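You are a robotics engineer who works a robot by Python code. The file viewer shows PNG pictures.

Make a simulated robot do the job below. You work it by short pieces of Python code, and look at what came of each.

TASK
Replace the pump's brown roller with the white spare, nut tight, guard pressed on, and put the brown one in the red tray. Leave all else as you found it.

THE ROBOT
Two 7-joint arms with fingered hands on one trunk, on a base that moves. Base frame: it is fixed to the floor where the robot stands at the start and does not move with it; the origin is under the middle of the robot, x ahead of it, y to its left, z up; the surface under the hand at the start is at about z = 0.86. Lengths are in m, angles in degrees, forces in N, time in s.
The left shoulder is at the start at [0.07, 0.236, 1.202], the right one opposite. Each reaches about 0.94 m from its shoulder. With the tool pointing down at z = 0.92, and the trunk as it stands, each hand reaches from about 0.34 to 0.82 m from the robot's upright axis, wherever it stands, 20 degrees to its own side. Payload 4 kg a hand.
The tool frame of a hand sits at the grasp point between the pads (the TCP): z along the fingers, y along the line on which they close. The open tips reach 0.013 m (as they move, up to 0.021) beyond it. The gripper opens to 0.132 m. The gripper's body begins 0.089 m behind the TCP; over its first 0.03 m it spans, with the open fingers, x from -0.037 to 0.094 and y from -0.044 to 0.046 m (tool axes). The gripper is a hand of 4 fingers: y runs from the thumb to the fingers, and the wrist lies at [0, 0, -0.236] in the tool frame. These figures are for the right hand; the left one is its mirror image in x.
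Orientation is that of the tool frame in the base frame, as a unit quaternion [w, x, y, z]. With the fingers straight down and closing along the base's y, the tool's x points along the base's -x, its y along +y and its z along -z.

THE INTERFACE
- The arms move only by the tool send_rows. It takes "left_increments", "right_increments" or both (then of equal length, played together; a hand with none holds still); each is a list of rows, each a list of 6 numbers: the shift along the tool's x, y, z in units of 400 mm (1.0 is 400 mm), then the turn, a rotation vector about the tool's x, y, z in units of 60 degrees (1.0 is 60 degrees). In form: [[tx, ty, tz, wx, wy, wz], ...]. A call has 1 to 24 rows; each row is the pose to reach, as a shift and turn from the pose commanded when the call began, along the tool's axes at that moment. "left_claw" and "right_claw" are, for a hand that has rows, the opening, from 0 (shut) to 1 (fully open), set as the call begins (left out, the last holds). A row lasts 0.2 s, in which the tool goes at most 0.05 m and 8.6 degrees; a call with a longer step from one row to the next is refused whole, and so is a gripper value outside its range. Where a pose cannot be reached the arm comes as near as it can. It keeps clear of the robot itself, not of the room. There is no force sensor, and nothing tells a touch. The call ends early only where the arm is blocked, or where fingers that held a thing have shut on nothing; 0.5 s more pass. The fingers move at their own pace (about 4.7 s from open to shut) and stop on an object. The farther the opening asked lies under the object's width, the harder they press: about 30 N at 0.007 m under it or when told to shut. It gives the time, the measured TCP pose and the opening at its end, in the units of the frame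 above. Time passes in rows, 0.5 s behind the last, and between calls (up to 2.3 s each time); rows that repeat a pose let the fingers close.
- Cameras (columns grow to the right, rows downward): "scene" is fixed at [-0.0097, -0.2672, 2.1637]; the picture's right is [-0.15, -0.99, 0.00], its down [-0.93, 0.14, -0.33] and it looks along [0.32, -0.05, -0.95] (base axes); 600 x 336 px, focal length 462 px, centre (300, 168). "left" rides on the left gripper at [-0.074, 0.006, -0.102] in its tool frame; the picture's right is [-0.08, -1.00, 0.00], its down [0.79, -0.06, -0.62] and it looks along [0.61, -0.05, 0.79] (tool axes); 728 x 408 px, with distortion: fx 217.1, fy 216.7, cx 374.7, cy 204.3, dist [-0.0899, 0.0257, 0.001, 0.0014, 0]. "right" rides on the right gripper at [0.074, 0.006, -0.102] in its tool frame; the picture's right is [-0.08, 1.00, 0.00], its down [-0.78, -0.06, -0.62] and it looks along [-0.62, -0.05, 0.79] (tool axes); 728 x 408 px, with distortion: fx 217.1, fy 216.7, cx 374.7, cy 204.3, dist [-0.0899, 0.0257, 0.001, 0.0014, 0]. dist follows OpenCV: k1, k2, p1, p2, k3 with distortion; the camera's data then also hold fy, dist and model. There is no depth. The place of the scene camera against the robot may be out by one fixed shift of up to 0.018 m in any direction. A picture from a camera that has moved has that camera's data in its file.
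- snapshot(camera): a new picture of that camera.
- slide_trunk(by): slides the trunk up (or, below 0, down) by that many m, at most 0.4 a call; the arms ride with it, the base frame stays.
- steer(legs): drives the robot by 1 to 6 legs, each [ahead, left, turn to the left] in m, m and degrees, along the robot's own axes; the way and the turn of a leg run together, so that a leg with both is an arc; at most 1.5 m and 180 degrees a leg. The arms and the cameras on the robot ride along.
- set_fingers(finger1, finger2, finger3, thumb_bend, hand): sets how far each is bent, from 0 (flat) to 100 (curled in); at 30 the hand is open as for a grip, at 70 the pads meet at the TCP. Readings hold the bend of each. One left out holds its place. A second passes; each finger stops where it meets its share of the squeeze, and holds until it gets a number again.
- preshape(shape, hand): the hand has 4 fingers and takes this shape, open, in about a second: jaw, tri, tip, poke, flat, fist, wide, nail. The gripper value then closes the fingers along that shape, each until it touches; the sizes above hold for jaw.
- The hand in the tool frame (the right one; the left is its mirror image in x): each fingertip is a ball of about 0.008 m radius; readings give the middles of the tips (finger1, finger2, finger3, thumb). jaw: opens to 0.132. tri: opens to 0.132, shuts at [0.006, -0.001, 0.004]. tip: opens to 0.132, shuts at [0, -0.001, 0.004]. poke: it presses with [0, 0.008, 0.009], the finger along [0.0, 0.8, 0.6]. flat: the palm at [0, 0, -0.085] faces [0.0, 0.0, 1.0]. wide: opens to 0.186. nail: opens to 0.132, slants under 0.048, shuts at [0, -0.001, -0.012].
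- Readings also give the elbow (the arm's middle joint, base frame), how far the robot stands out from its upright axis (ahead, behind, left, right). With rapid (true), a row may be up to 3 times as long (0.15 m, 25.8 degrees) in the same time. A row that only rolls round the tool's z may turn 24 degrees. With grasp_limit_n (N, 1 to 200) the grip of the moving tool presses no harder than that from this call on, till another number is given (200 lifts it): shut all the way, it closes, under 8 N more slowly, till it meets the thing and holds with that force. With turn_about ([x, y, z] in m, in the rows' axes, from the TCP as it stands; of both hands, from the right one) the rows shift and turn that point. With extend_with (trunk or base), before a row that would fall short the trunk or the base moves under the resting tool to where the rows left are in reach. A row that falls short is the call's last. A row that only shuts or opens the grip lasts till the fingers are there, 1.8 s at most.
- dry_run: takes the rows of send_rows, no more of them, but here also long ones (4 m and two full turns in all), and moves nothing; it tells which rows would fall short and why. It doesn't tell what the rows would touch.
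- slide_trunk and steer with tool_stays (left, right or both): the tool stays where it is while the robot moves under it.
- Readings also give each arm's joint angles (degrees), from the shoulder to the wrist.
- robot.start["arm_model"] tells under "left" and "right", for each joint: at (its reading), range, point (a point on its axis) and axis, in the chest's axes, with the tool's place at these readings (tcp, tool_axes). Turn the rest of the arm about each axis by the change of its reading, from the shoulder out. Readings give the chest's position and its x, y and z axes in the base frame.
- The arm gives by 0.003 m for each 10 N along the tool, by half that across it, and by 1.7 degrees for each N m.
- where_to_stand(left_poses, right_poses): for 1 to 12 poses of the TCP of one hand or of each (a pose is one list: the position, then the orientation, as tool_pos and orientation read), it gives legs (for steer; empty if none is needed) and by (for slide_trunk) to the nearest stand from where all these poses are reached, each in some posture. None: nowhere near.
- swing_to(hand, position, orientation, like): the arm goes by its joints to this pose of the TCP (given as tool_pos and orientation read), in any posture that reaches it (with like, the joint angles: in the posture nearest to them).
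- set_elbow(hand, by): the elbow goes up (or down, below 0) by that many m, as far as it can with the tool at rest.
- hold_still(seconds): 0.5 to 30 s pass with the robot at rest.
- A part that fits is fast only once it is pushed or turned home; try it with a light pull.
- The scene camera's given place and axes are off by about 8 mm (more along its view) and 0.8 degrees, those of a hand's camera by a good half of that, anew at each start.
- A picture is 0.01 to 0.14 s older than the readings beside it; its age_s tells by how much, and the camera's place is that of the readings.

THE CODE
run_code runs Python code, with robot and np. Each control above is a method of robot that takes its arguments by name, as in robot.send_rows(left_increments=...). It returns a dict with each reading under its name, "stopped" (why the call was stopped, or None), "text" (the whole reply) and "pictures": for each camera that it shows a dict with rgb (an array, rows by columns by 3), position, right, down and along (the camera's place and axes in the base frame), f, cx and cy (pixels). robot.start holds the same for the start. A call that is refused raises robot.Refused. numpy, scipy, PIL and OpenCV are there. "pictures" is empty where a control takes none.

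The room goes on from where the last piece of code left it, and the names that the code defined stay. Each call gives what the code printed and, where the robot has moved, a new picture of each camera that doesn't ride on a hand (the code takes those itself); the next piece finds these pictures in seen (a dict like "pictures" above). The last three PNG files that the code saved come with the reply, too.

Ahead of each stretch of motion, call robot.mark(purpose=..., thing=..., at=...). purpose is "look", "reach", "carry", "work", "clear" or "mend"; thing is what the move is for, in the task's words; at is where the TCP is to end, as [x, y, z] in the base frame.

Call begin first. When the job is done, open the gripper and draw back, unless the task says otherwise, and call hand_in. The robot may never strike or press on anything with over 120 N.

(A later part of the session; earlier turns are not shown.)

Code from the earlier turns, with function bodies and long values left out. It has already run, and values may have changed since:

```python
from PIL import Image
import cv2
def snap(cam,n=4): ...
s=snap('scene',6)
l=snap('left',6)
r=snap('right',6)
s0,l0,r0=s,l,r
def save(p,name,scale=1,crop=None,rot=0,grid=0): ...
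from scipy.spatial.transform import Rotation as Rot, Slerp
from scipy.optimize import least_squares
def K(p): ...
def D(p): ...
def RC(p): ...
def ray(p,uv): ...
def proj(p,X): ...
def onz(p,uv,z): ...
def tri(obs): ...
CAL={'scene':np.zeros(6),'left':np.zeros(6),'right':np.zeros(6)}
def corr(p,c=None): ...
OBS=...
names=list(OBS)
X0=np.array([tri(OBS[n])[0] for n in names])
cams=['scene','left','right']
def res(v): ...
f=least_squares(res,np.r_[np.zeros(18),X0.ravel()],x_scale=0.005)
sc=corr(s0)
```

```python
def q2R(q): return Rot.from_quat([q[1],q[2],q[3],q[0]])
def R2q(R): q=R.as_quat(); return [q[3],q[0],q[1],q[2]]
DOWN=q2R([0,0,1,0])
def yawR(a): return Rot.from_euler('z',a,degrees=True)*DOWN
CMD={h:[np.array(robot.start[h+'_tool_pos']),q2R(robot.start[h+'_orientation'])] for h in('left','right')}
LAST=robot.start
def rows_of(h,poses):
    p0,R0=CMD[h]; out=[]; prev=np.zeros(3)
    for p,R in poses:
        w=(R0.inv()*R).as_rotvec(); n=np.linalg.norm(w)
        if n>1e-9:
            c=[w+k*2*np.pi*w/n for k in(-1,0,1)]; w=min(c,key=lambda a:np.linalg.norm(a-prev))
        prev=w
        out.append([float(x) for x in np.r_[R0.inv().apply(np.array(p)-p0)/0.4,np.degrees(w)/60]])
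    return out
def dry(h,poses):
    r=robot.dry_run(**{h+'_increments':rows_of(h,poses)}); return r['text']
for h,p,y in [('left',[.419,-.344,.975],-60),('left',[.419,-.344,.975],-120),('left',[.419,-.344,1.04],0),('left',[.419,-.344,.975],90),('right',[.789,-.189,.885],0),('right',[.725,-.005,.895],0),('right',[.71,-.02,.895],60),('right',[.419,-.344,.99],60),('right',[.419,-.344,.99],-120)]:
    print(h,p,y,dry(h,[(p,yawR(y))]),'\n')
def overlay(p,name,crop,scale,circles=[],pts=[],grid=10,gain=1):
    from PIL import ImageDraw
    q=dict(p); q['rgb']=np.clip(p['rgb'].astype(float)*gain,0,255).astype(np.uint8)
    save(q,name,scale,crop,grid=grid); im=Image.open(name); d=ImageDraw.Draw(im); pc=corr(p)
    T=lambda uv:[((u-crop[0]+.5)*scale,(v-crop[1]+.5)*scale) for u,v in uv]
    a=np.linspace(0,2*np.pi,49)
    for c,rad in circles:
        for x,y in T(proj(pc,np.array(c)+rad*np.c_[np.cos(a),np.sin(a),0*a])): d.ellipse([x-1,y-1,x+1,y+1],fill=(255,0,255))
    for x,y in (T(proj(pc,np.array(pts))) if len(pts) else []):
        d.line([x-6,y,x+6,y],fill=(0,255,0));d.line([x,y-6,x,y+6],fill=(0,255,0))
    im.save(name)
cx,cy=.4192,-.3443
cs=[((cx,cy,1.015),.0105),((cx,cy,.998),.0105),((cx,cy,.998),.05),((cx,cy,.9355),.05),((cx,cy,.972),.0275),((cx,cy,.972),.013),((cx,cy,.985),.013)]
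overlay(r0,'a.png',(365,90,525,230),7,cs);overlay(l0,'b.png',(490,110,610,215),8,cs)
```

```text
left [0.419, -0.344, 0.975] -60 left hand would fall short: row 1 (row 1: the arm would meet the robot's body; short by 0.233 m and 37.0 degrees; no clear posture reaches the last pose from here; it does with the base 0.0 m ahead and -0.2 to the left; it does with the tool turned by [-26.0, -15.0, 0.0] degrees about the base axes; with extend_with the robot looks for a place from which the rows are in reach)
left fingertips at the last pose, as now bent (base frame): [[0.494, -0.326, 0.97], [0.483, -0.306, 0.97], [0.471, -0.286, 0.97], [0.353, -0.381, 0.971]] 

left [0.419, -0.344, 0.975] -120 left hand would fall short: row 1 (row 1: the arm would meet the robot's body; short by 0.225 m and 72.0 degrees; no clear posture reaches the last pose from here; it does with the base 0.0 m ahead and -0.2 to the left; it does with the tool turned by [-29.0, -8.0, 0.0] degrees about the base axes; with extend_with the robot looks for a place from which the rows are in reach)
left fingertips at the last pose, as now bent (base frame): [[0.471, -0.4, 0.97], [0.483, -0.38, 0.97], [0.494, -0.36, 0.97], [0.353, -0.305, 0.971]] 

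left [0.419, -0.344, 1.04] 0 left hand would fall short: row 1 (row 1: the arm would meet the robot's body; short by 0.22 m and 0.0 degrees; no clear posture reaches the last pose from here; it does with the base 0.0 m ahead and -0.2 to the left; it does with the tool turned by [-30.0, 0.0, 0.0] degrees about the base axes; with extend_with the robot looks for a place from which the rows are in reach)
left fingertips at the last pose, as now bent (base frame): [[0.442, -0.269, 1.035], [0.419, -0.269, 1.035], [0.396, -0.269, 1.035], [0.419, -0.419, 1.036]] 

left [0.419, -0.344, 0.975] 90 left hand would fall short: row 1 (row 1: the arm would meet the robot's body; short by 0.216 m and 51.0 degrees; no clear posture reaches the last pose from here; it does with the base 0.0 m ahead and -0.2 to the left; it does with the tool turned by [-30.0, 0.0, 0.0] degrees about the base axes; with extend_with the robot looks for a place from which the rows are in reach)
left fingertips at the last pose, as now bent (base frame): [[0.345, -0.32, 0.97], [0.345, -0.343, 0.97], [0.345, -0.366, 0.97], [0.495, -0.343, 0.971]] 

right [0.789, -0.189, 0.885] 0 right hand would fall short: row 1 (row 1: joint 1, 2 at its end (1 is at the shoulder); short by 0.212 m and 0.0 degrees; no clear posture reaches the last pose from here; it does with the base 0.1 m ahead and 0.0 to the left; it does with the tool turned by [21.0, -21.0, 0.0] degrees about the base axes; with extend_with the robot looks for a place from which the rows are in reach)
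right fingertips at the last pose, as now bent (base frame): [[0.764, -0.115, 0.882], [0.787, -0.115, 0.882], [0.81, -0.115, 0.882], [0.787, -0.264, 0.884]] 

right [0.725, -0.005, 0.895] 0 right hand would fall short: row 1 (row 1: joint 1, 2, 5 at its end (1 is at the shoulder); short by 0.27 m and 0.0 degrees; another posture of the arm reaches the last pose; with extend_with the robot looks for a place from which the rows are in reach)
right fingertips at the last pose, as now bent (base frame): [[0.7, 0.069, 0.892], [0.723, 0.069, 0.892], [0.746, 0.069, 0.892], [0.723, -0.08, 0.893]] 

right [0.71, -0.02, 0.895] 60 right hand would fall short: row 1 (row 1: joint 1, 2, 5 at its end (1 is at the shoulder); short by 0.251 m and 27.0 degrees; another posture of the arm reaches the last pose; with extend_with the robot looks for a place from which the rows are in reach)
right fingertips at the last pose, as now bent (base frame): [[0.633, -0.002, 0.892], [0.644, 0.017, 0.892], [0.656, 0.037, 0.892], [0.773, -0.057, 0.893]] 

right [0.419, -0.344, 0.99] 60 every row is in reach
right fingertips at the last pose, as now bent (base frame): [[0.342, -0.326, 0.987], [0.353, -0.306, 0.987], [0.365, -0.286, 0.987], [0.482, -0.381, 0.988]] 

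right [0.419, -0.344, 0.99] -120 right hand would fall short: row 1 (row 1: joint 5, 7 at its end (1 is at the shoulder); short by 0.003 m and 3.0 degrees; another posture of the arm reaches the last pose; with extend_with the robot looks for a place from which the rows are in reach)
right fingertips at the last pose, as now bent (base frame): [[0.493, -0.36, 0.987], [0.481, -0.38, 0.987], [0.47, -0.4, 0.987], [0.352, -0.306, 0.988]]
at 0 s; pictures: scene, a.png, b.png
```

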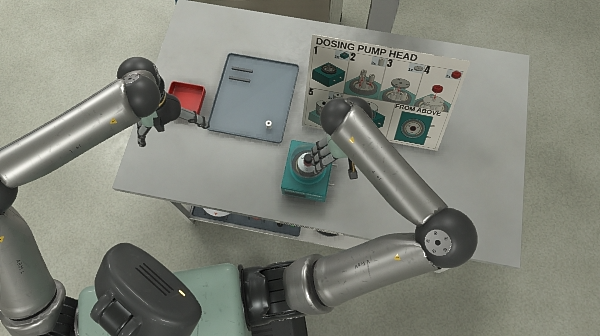

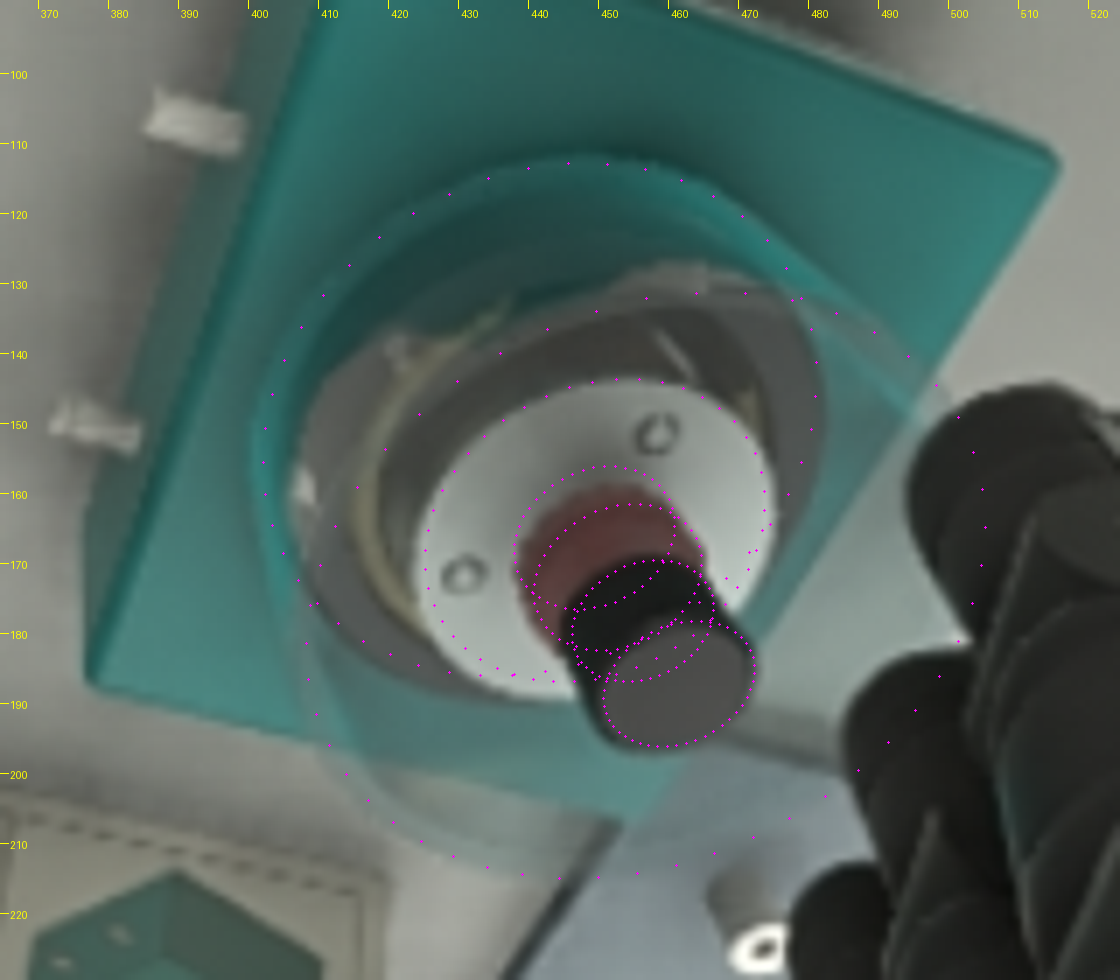

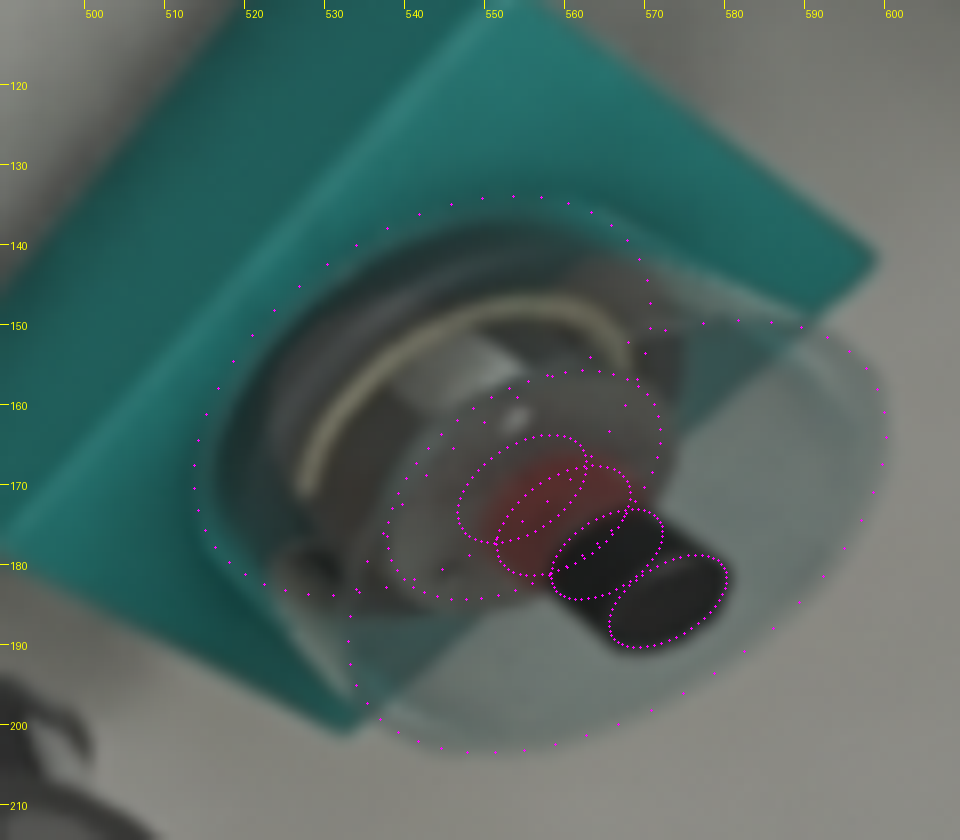

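```python
AM=robot.start['arm_model']
def fk(h,q,full=False):
    m=AM[h]; R=np.eye(3); t=np.zeros(3); pts=[]
    for a,pt,ax,qq in zip(m['at'],m['point'],m['axis'],q):
        pt=np.array(pt); ax=np.array(ax)/np.linalg.norm(ax)
        pts.append(R@pt+t)
        Ri=cv2.Rodrigues(ax*np.radians(qq-a))[0]
        t=R@(pt-Ri@pt)+t; R=R@Ri
    p=R@np.array(m['tcp'])+t; Rt=R@np.array(m['tool_axes']).T
    return (p,Rt,pts) if full else (p,Rt)
def ik(h,p,R,q0,base=(0,0,0),dz=0):
    Rb=Rot.from_euler('z',base[2],degrees=True)
    pc=Rb.inv().apply(np.array(p)-[base[0],base[1],1.2017+dz]); Rc=(Rb.inv()*R).as_matrix()
    rg=np.array(AM[h]['range']); mid=rg.mean(1); hw=(rg[:,1]-rg[:,0])/2
    def f(q):
        a,b=fk(h,q); z=(q-mid)/hw
        return np.r_[(a-pc)*1000,np.cross(b[:,2],Rc[:,2])*300,(z[:6]**5)*.5]
    s=least_squares(f,np.clip(q0,rg[:,0]+.1,rg[:,1]-.1),bounds=(rg[:,0],rg[:,1]),max_nfev=60)
    return np.round(s.x[:6]),round(np.linalg.norm(s.fun[:6]),1)
qr=robot.start['right_joint angles'];ql=robot.start['left_joint angles']
for base in [(0,0,0),(0,0,-20),(-.035,-.09,-20),(-.035,-.09,-10),(0,0,-30)]:
    print(base)
    for h,q,ps in [('right',qr,[[.419,-.344,.98],[.419,-.344,1.09],[.33,-.55,.88],[.28,-.65,.94]]),('left',ql,[[.419,-.344,.965],[.419,-.344,1.03],[.593,-.252,.89],[.725,-.005,.895]])]:
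        for p in ps: print('  ',h,p,*ik(h,p,DOWN,q,base))
print(robot.where_to_stand(left_poses=[[.419,-.344,.965]+R2q(yawR(0)),[.593,-.252,.89]+R2q(yawR(0)),[.725,-.005,.895]+R2q(yawR(0))],right_poses=[[.419,-.344,.98]+R2q(yawR(0)),[.28,-.65,.94]+R2q(yawR(0))])['text'])
```

```text
(0, 0, 0)
   right [0.419, -0.344, 0.98] [-26. 129.  24. 125. -63.  23.] 0.0
   right [0.419, -0.344, 1.09] [-13. 135.  24. 120. -69.  40.] 0.0
   right [0.33, -0.55, 0.88] [  2. 117. -31. 115. -54.  13.] 0.0
   right [0.28, -0.65, 0.94] [ 16. 124. -46. 104. -56.  25.] 0.0
   left [0.419, -0.344, 0.965] [107. -23. -96.  70. -70.  17.] 93.4
   left [0.419, -0.344, 1.03] [ 121.  -23. -100.   72.  -63.   31.] 92.2
   left [0.593, -0.252, 0.89] [  97.  -23. -107.   45.  -70.   17.] 74.8
   left [0.725, -0.005, 0.895] [  98.  -18. -147.   26.  -57.   54.] 27.8
(0, 0, -20)
   right [0.419, -0.344, 0.98] [-58. 147.  61. 106. -72.  23.] 0.0
   right [0.419, -0.344, 1.09] [-49. 147.  67. 102. -84.  33.] 5.3
   right [0.33, -0.55, 0.88] [-48. 131.  24. 103. -53.  18.] 0.0
   right [0.28, -0.65, 0.94] [-35. 127.  11.  94. -59.  27.] 0.0
   left [0.419, -0.344, 0.965] [ 108.  -23. -105.   53.  -82.   26.] 4.0
   left [0.419, -0.344, 1.03] [ 122.  -23. -114.   58.  -73.   44.] 7.4
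   left [0.593, -0.252, 0.89] [ 102.  -15. -131.   42.  -67.   40.] 0.0
   left [0.725, -0.005, 0.895] [ 104.   16. -128.   52.  -70.   31.] 0.0
(-0.035, -0.09, -20)
   right [0.419, -0.344, 0.98] [-66. 147.  75. 110. -75.  17.] 46.9
   right [0.419, -0.344, 1.09] [-59. 147.  82. 106. -84.  27.] 52.2
   right [0.33, -0.55, 0.88] [-55. 137.  35. 109. -55.  15.] 0.0
   right [0.28, -0.65, 0.94] [-38. 129.  22. 105. -60.  23.] 0.0
   left [0.419, -0.344, 0.965] [ 119.   -7. -117.   81.  -64.   33.] 0.0
   left [0.419, -0.344, 1.03] [ 127.   -8. -118.   80.  -64.   42.] 0.0
   left [0.593, -0.252, 0.89] [ 104.    1. -125.   58.  -68.   30.] 0.0
   left [0.725, -0.005, 0.895] [ 102.   22. -130.   45.  -72.   33.] 0.0
(-0.035, -0.09, -10)
   right [0.419, -0.344, 0.98] [-55. 147.  60. 111. -70.  23.] 0.0
   right [0.419, -0.344, 1.09] [-49. 147.  69. 105. -84.  34.] 1.2
   right [0.33, -0.55, 0.88] [-41. 126.  19. 117. -54.  13.] 0.0
   right [0.28, -0.65, 0.94] [-15. 123.  -4. 112. -58.  22.] 0.0
   left [0.419, -0.344, 0.965] [ 117.  -21. -115.   67.  -66.   37.] 0.0
   left [0.419, -0.344, 1.03] [ 127.  -22. -118.   66.  -64.   48.] 0.0
   left [0.593, -0.252, 0.89] [ 102.  -20. -137.   38.  -63.   46.] 0.0
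   left [0.725, -0.005, 0.895] [  97.   -0. -147.   25.  -65.   53.] 6.5
(0, 0, -30)
   right [0.419, -0.344, 0.98] [-66. 147.  74. 107. -74.  17.] 51.0
   right [0.419, -0.344, 1.09] [-59. 147.  82. 103. -84.  26.] 56.8
   right [0.33, -0.55, 0.88] [-61. 143.  39.  94. -57.  21.] 0.0
   right [0.28, -0.65, 0.94] [-51. 137.  30.  86. -61.  30.] 0.0
   left [0.419, -0.344, 0.965] [ 117.  -10. -119.   74.  -65.   35.] 0.0
   left [0.419, -0.344, 1.03] [ 126.  -11. -120.   73.  -65.   44.] 0.0
   left [0.593, -0.252, 0.89] [ 105.    5. -124.   63.  -67.   28.] 0.0
   left [0.725, -0.005, 0.895] [ 108.   35. -127.   69.  -71.   23.] 0.0
legs: [[0.075, -0.075, 0.0], [0.0, 0.0, -15.0]]
by: 0.0
at 0 s; pictures: scene
```

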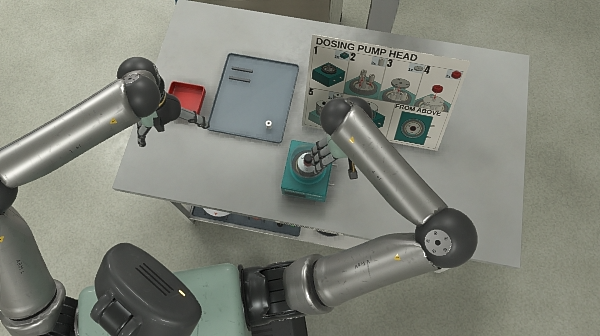

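```python
lc=corr(l0);rc=corr(r0)
U=np.array([.935,-.355,0]);V=np.array([.355,.935,0])
for n,p,uv,z in [('base',lc,(315,137),.2),('base',lc,(317,175),.2),('base',lc,(407,170),.2),('base',lc,(404,183),.2),('baseR',rc,(505,24),.2),('baseR',rc,(530,3),.2),('baseR',rc,(448,1),.2),('machine',lc,(518,272),0),('machine',lc,(560,241),0),('cab',lc,(70,149),0),('cab',lc,(320,242),0),('shelf',sc,(193,220),.2),('shelf',sc,(345,250),.2),('leg',sc,(190,222),0),('leg',sc,(190,222),.2)]:
    X=onz(p,uv,z); print(n,X,'u,v',round(X@U,3),round(X@V,3))
save(s0,'a.png',3,(100,160,600,336))
for p in [[.419,-.344,.98],[.419,-.344,1.09],[.33,-.55,.88],[.33,-.5,1.12]]:
    print(p,ik('right',p,DOWN,[130,40,-115,100,-65,35,0],(-.035,-.09,-20)))
```

```text
base [0.1307 0.2402 0.2   ] u,v 0.037 0.271
base [-0.0968  0.245   0.2   ] u,v -0.177 0.195
base [-0.0214 -0.2644  0.2   ] u,v 0.074 -0.255
base [-0.1089 -0.2621  0.2   ] u,v -0.009 -0.284
baseR [0.2627 0.0618 0.2   ] u,v 0.224 0.151
baseR [0.2092 0.1336 0.2   ] u,v 0.148 0.199
baseR [ 0.1864 -0.1556  0.2   ] u,v 0.23 -0.079
machine [-1.2132 -1.6987  0.    ] u,v -0.531 -2.019
machine [-0.722  -1.8619  0.    ] u,v -0.014 -1.997
cab [-0.1431  1.9303  0.    ] u,v -0.819 1.754
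cab [-0.8982  0.3215  0.    ] u,v -0.954 -0.018
shelf [0.5124 0.1403 0.2   ] u,v 0.429 0.313
shelf [ 0.2769 -0.4866  0.2   ] u,v 0.432 -0.357
leg [0.5576 0.1965 0.    ] u,v 0.452 0.382
leg [0.5057 0.154  0.2   ] u,v 0.418 0.323
[0.419, -0.344, 0.98] (array([ 124.,   18., -121.,  102.,  -65.,   28.]), np.float64(0.0))
[0.419, -0.344, 1.09] (array([ 138.,   16., -123.,   98.,  -66.,   43.]), np.float64(0.0))
[0.33, -0.55, 0.88] (array([ 113.,   50., -125.,  107.,  -70.,    9.]), np.float64(0.0))
[0.33, -0.5, 1.12] (array([ 150.,   36., -135.,  107.,  -75.,   43.]), np.float64(0.0))
at 0 s; pictures: a.png
```

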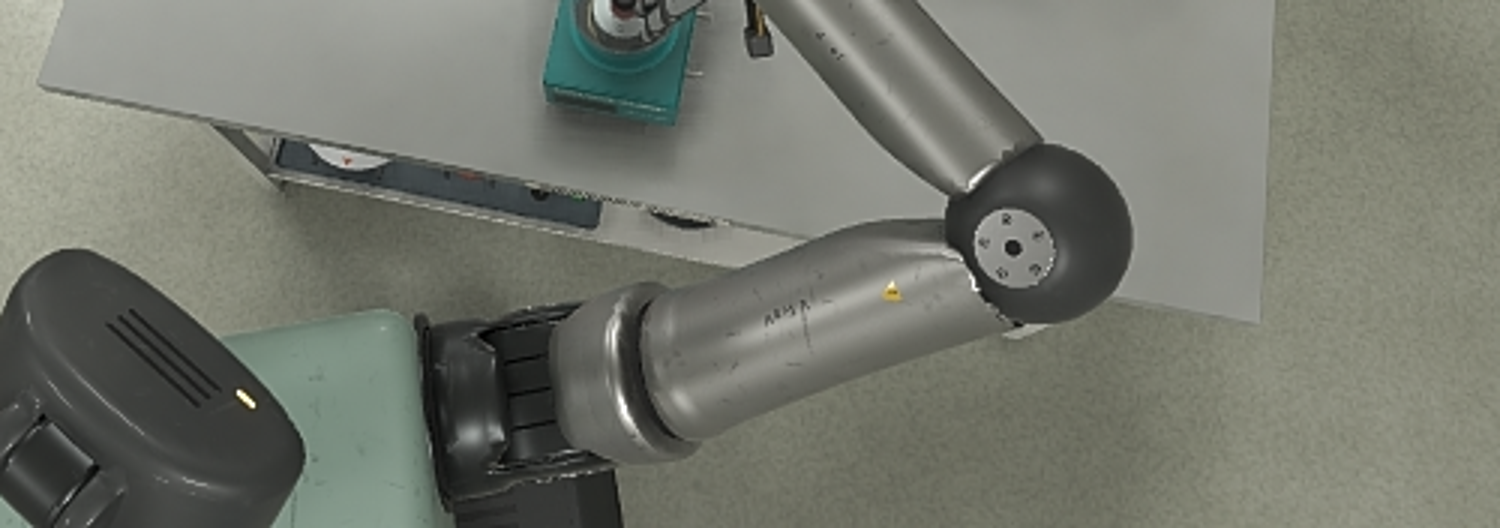

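```python
robot.mark(purpose='reach',thing="the pump's guard",at=[0.42,-0.288,1.175])
LAST=robot.steer(legs=[[-0.008,-0.095,-20]])
print(LAST['text'])
def sync(hs=('left','right')):
    for h in hs: CMD[h]=[np.array(LAST[h+'_tool_pos']),q2R(LAST[h+'_orientation'])]
sync()
PICS={'l0':l0,'r0':r0,'s0':s0}
def shot(cam,name,n=4):
    p=snap(cam,n); p['cam']=cam; p['name']=name; p['read']={k:v for k,v in LAST.items() if k not in('pictures','text')}
    if cam!='scene': p['cmd']=(CMD[cam][0].copy(),CMD[cam][1])
    PICS[name]=p; return p
l1=shot('left','l1'); r1=shot('right','r1')
save(l1,'a.png',2,grid=50);save(r1,'b.png',2,grid=50)
```

```text
t: 1.9
left_tool_pos: [0.4184, -0.2871, 1.1751]
left_orientation: [0.0, 0.174, 0.985, 0.002]
left_opening: 0.1317
left_shape: jaw
left_bend: [30.0, 30.0, 30.0, 30.0]
left_fingertips: [[-0.0224, 0.0746, 0.0053], [0.0007, 0.0739, 0.0052], [0.0232, 0.0742, 0.0047], [0.0006, -0.0758, 0.0043]]
left_joint angles: [145.1, 0.0, -116.8, 84.4, -70.9, 57.3, -99.3]
left_elbow: [0.3105, 0.0077, 1.4748]
right_tool_pos: [0.1815, -0.6237, 1.0928]
right_orientation: [-0.001, 0.174, 0.985, 0.002]
right_opening: 0.1319
right_shape: jaw
right_bend: [30.0, 30.0, 30.0, 30.0]
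right_fingertips: [[0.0234, 0.0744, 0.0056], [-0.0005, 0.0735, 0.0046], [-0.0234, 0.0743, 0.0046], [-0.0003, -0.0753, 0.004]]
right_joint angles: [2.2, 125.4, 11.9, 121.2, -81.0, 37.0, 37.4]
right_elbow: [-0.1127, -0.6092, 1.4077]
trunk travel left (down, up): [-0.681, 0.259]
robot x, y, heading: [-0.0231, -0.092, -19.7]
stands out: [0.584, 0.288, 0.3, 0.604]
chest position: [-0.0232, -0.0962, 1.2014]
chest axes: [[0.9396, -0.3422, -0.0023], [0.3422, 0.9396, 0.003], [0.0012, -0.0036, 1.0]]
at 2 s; pictures: scene, a.png, b.png
```

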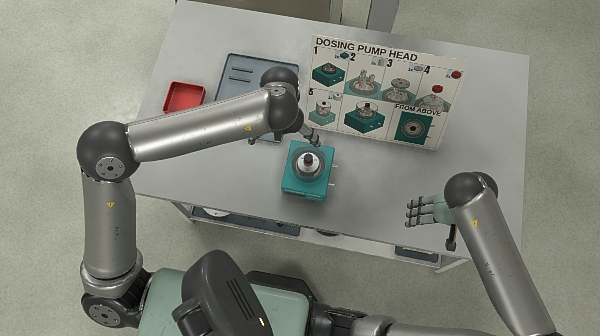

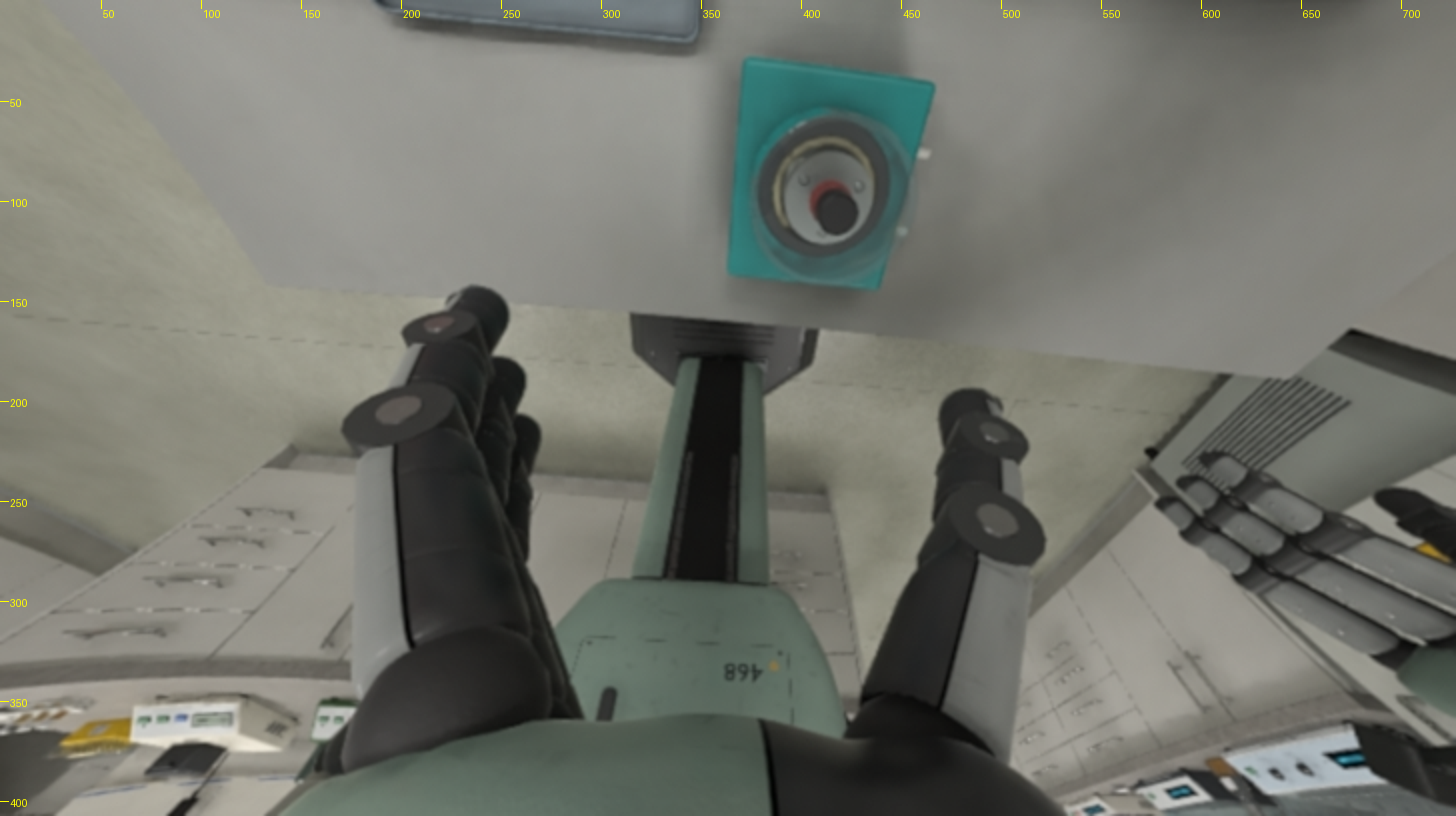

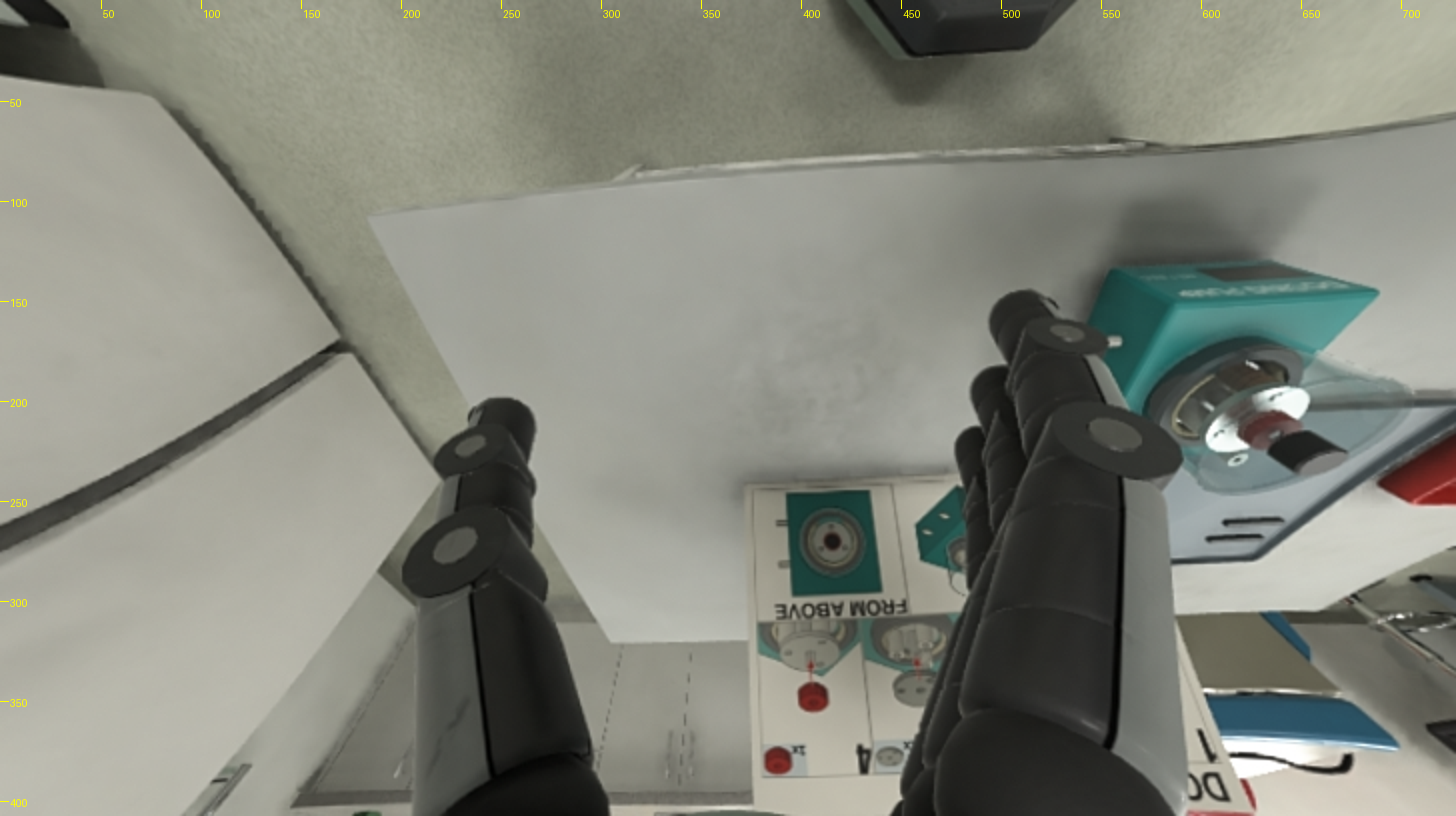

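```python
s1=shot('scene','s1')
print(onz(corr(l1),(675,165),0),onz(corr(l1),(576,232),0),onz(corr(r1),(80,50),0),onz(corr(r1),(175,172),0),onz(corr(r1),(218,236),0))
cs=[((cx,cy,1.015),.0115),((cx,cy,.998),.0115),((cx,cy,.976),.0285)]
overlay(r1,'a.png',(540,120,715,255),8,cs);overlay(l1,'b.png',(350,20,480,155),8,cs,gain=1.5)
save(s1,'c.png',14,(270,130,345,210),grid=10)
```

```text
[-0.6749 -2.1511  0.    ] [-1.2398 -1.6958  0.    ] [-0.4482 -1.8407  0.    ] [ 0.1547 -2.0588  0.    ] [ 0.7138 -2.282   0.    ]
at 2 s; pictures: a.png, b.png, c.png
```

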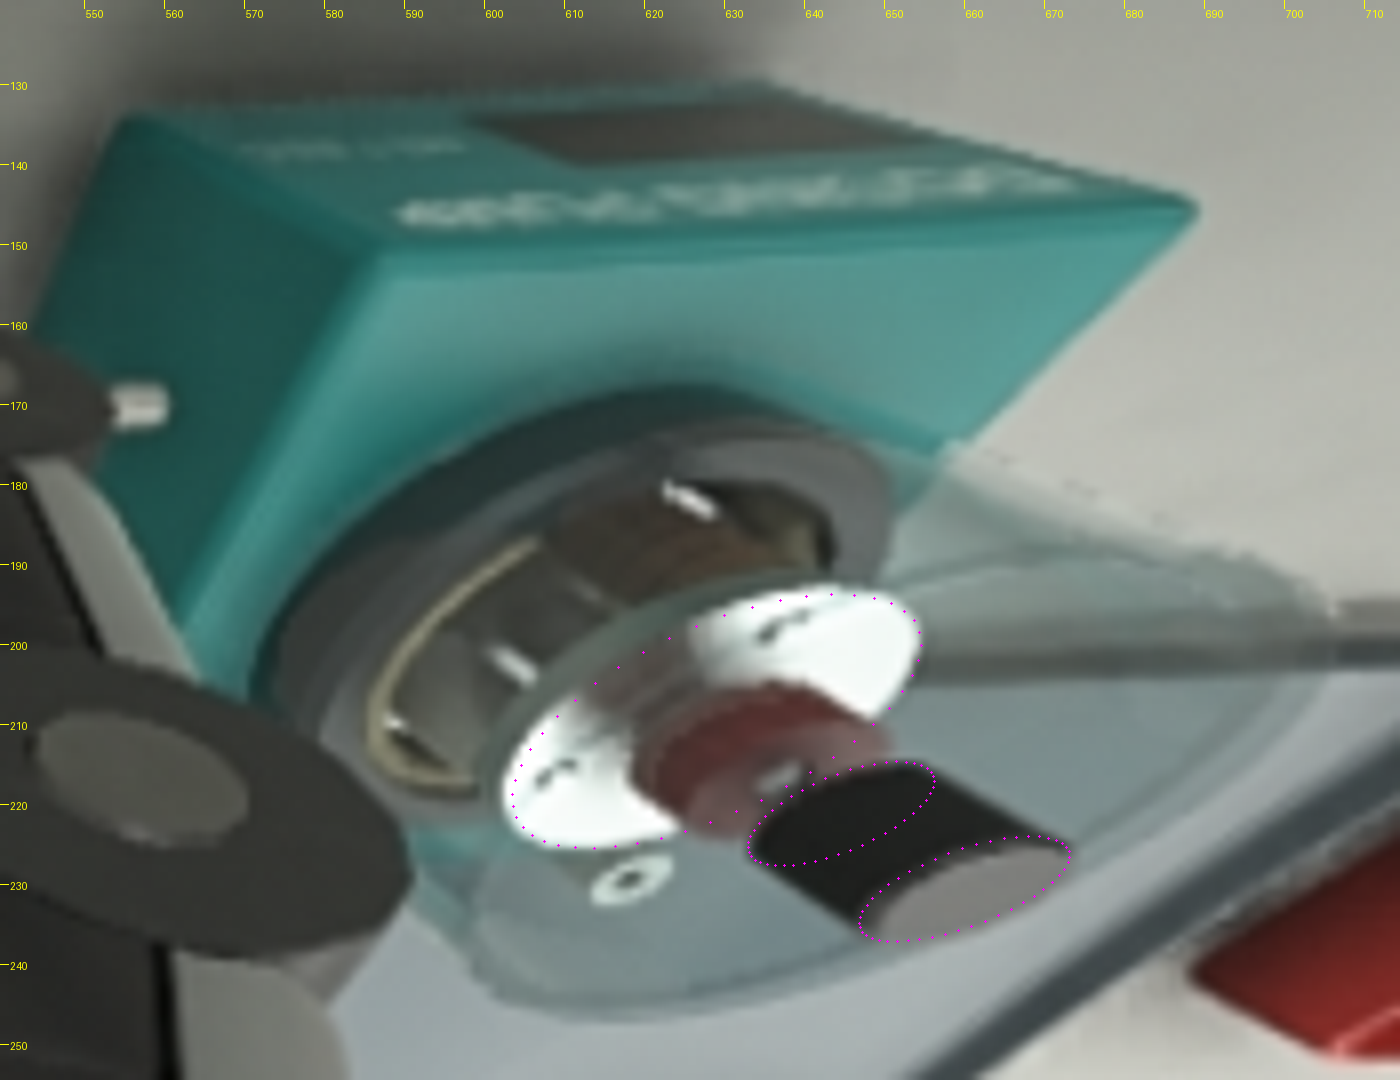

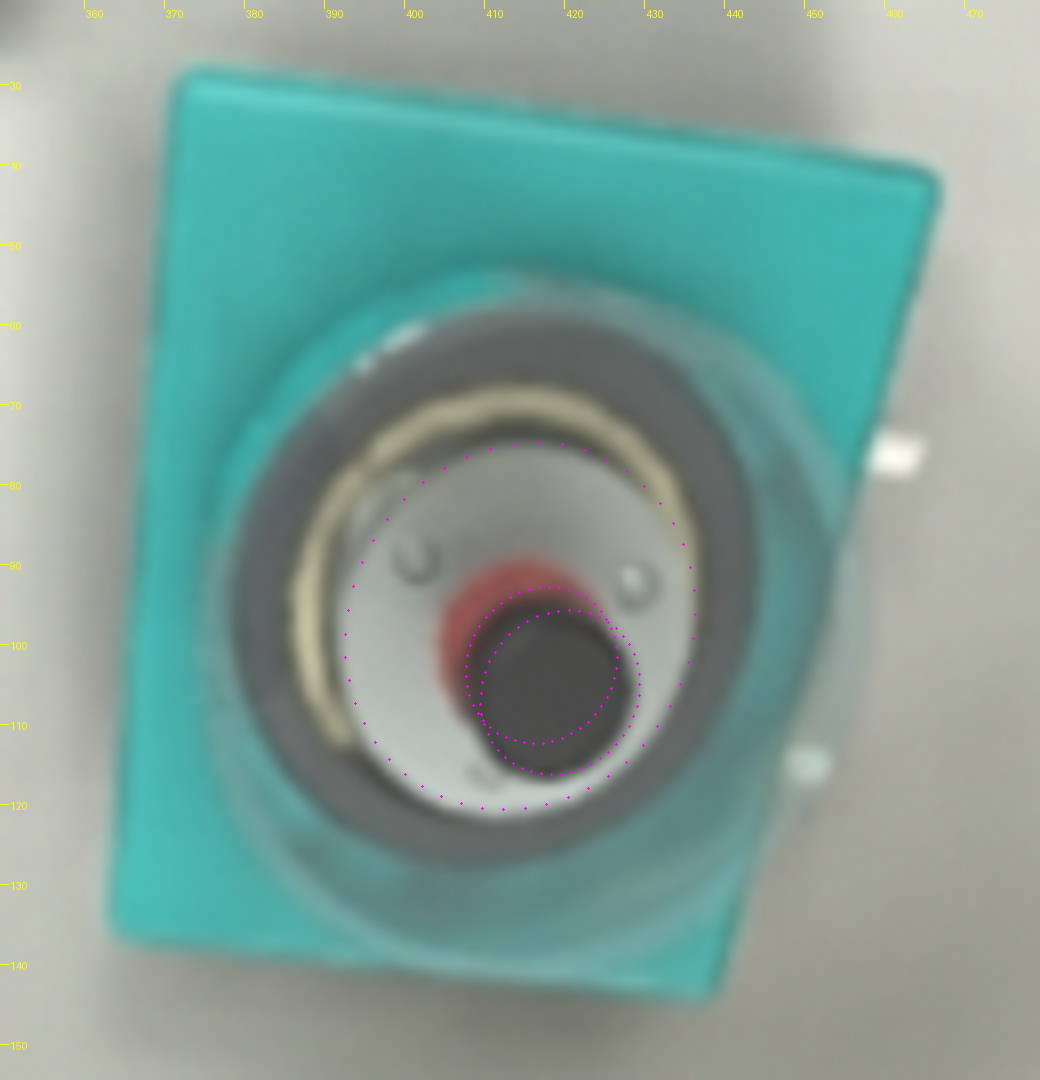

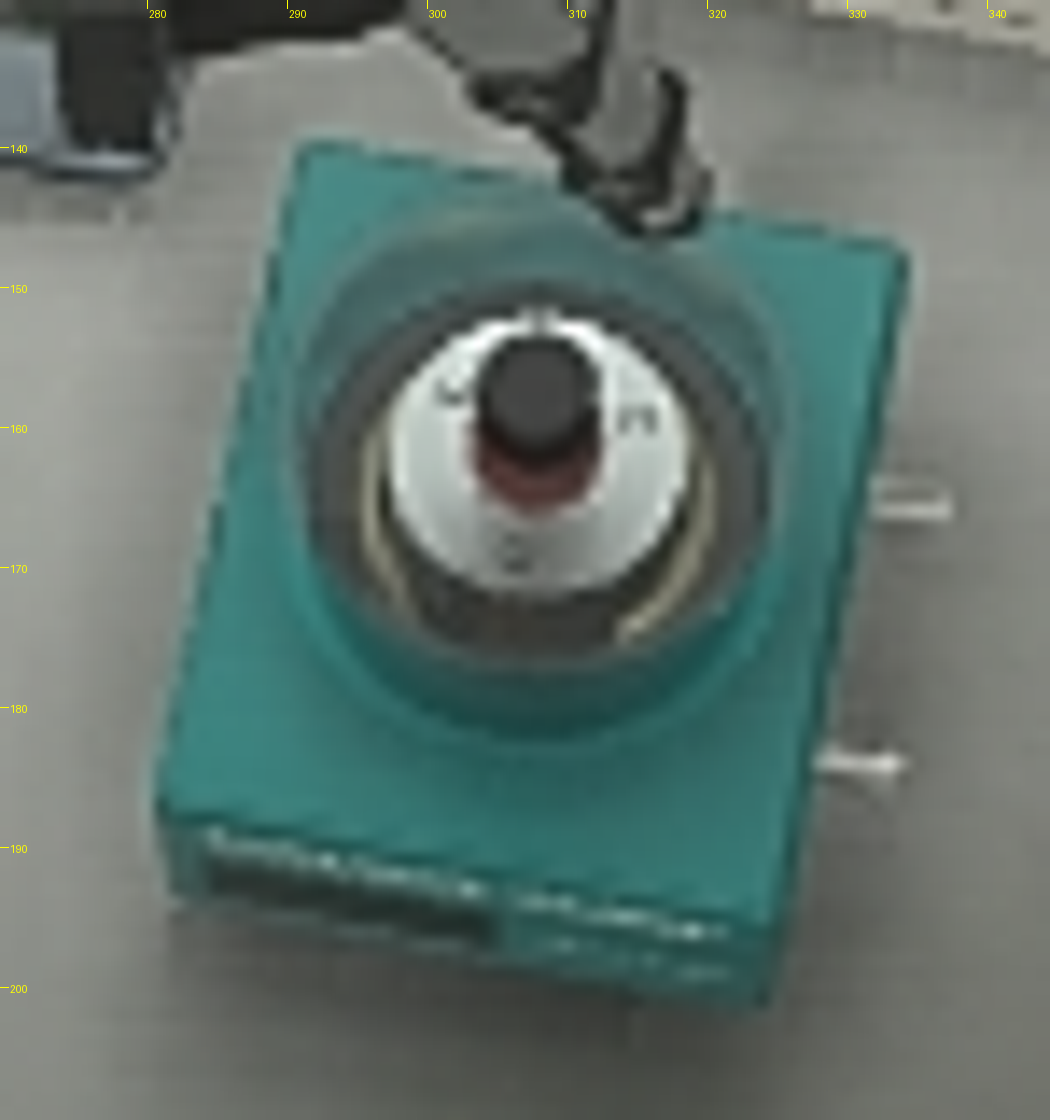

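```python
def yaw_of(R):
    y=R.apply([0,1,0]); return np.degrees(np.arctan2(-y[0],y[1]))
def state(h):
    p=np.array(LAST[h+'_tool_pos']);R=q2R(LAST[h+'_orientation'])
    print(f"t={LAST['t']} {h} pos {p} yaw {yaw_of(R):.1f} err mm {np.round((p-CMD[h][0])*1000,1)} rot {np.round(np.degrees((R*CMD[h][1].inv()).as_rotvec()),2)} open {LAST[h+'_opening']} stop {LAST['stopped']}")
    print('   q',LAST[h+'_joint angles'],'tips',LAST[h+'_fingertips'],'chest',LAST['chest position'])
def path(h,to,yaw=None,via=(),n=None,v=0.2,w=30,R=None,ease=True,dyaw=None):
    p0,R0=CMD[h]; R1=R if R is not None else (R0 if yaw is None else yawR(yaw))
    P=np.array([p0]+list(via)+[to],float)
    for _ in range(4):
        if len(P)<3: break
        Q=[P[0]]
        for i in range(len(P)-1):
            if i>0: Q.append(.75*P[i]+.25*P[i+1])
            if i<len(P)-2: Q.append(.25*P[i]+.75*P[i+1])
        P=np.array(Q+[P[-1]])
    sl=np.r_[0,np.cumsum(np.linalg.norm(np.diff(P,axis=0),axis=1))]; L=sl[-1]
    if dyaw is None: dyaw=(yaw_of(R1)-yaw_of(R0)+180)%360-180
    rest=((Rot.from_euler('z',dyaw,degrees=True)*R0).inv()*R1).as_rotvec()
    A=np.hypot(dyaw,np.degrees(np.linalg.norm(rest)))
    if n is None: n=int(max(2,np.ceil(L/v/.2),np.ceil(A/w/.2)))
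    t=(np.arange(n)+.5)/n; sp=np.minimum(1,np.minimum(t,1-t)/.25) if ease else np.ones(n); s=np.cumsum(sp)/sp.sum()
    return [(np.array([np.interp(a*L,sl,P[:,k]) for k in range(3)]) if L>0 else P[-1].copy(),Rot.from_euler('z',a*dyaw,degrees=True)*R0*Rot.from_rotvec(a*rest)) for a in s]
def play(left=None,right=None,lo=None,ro=None,quiet=False,**kw):
    global LAST
    T={h:list(t) for h,t in(('left',left),('right',right)) if t is not None}
    N=max(len(t) for t in T.values())
    for t in T.values(): t+=[t[-1]]*(N-len(t))
    for i in range(0,N,24):
        a=dict(kw)
        for h,t in T.items():
            a[h+'_increments']=rows_of(h,t[i:i+24]); o=lo if h=='left' else ro
            if o is not None and i==0: a[h+'_claw']=float(o/0.132)
        LAST=robot.send_rows(**a)
        for h,t in T.items(): CMD[h]=[np.array(t[i:i+24][-1][0]),t[i:i+24][-1][1]]
        if LAST['stopped'] or 'short' in LAST['text']:
            print('!!',LAST['text']); 
            for h in T: state(h)
            raise RuntimeError('stopped')
    if not quiet:
        for h in T: state(h)
def hold(h,n): return [(CMD[h][0].copy(),CMD[h][1])]*n
robot.mark(purpose='reach',thing="the guard's knob",at=[cx,cy,1.019])
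t=path('left',[cx,cy,1.05],50,via=[[cx,cy,1.12]],n=15)
print(dry('left',t))
play(left=t,lo=0.04)
print(LAST['pictures'].keys())
l2=shot('left','l2');r2=shot('right','r2')
overlay(l2,'a.png',(220,20,520,300),4,cs,gain=1.5,grid=20,pts=CMD['left'][0]+CMD['left'][1].apply(LAST['left_fingertips']));save(l2,'b.png',2);save(r2,'c.png',2)
```

```text
every row is in reach
left fingertips at the last pose, as now bent (base frame): [[0.378, -0.277, 1.045], [0.363, -0.294, 1.045], [0.348, -0.312, 1.046], [0.478, -0.391, 1.047]]
t=6.1 left pos [ 0.4202 -0.3436  1.0505] yaw 49.8 err mm [1.  0.7 0.5] rot [-0.04  0.36 -0.2 ] open 0.0407 stop None
   q [127.5, -5.2, -112.2, 81.9, -69.6, 40.6, -23.1] tips [[-0.0229, 0.0279, 0.005], [0.0004, 0.0277, 0.0052], [0.0233, 0.0277, 0.0049], [-0.0001, -0.0304, 0.0029]] chest [-0.0223, -0.0955, 1.2006]
dict_keys([])
at 6 s; pictures: scene, a.png, b.png, c.png
```

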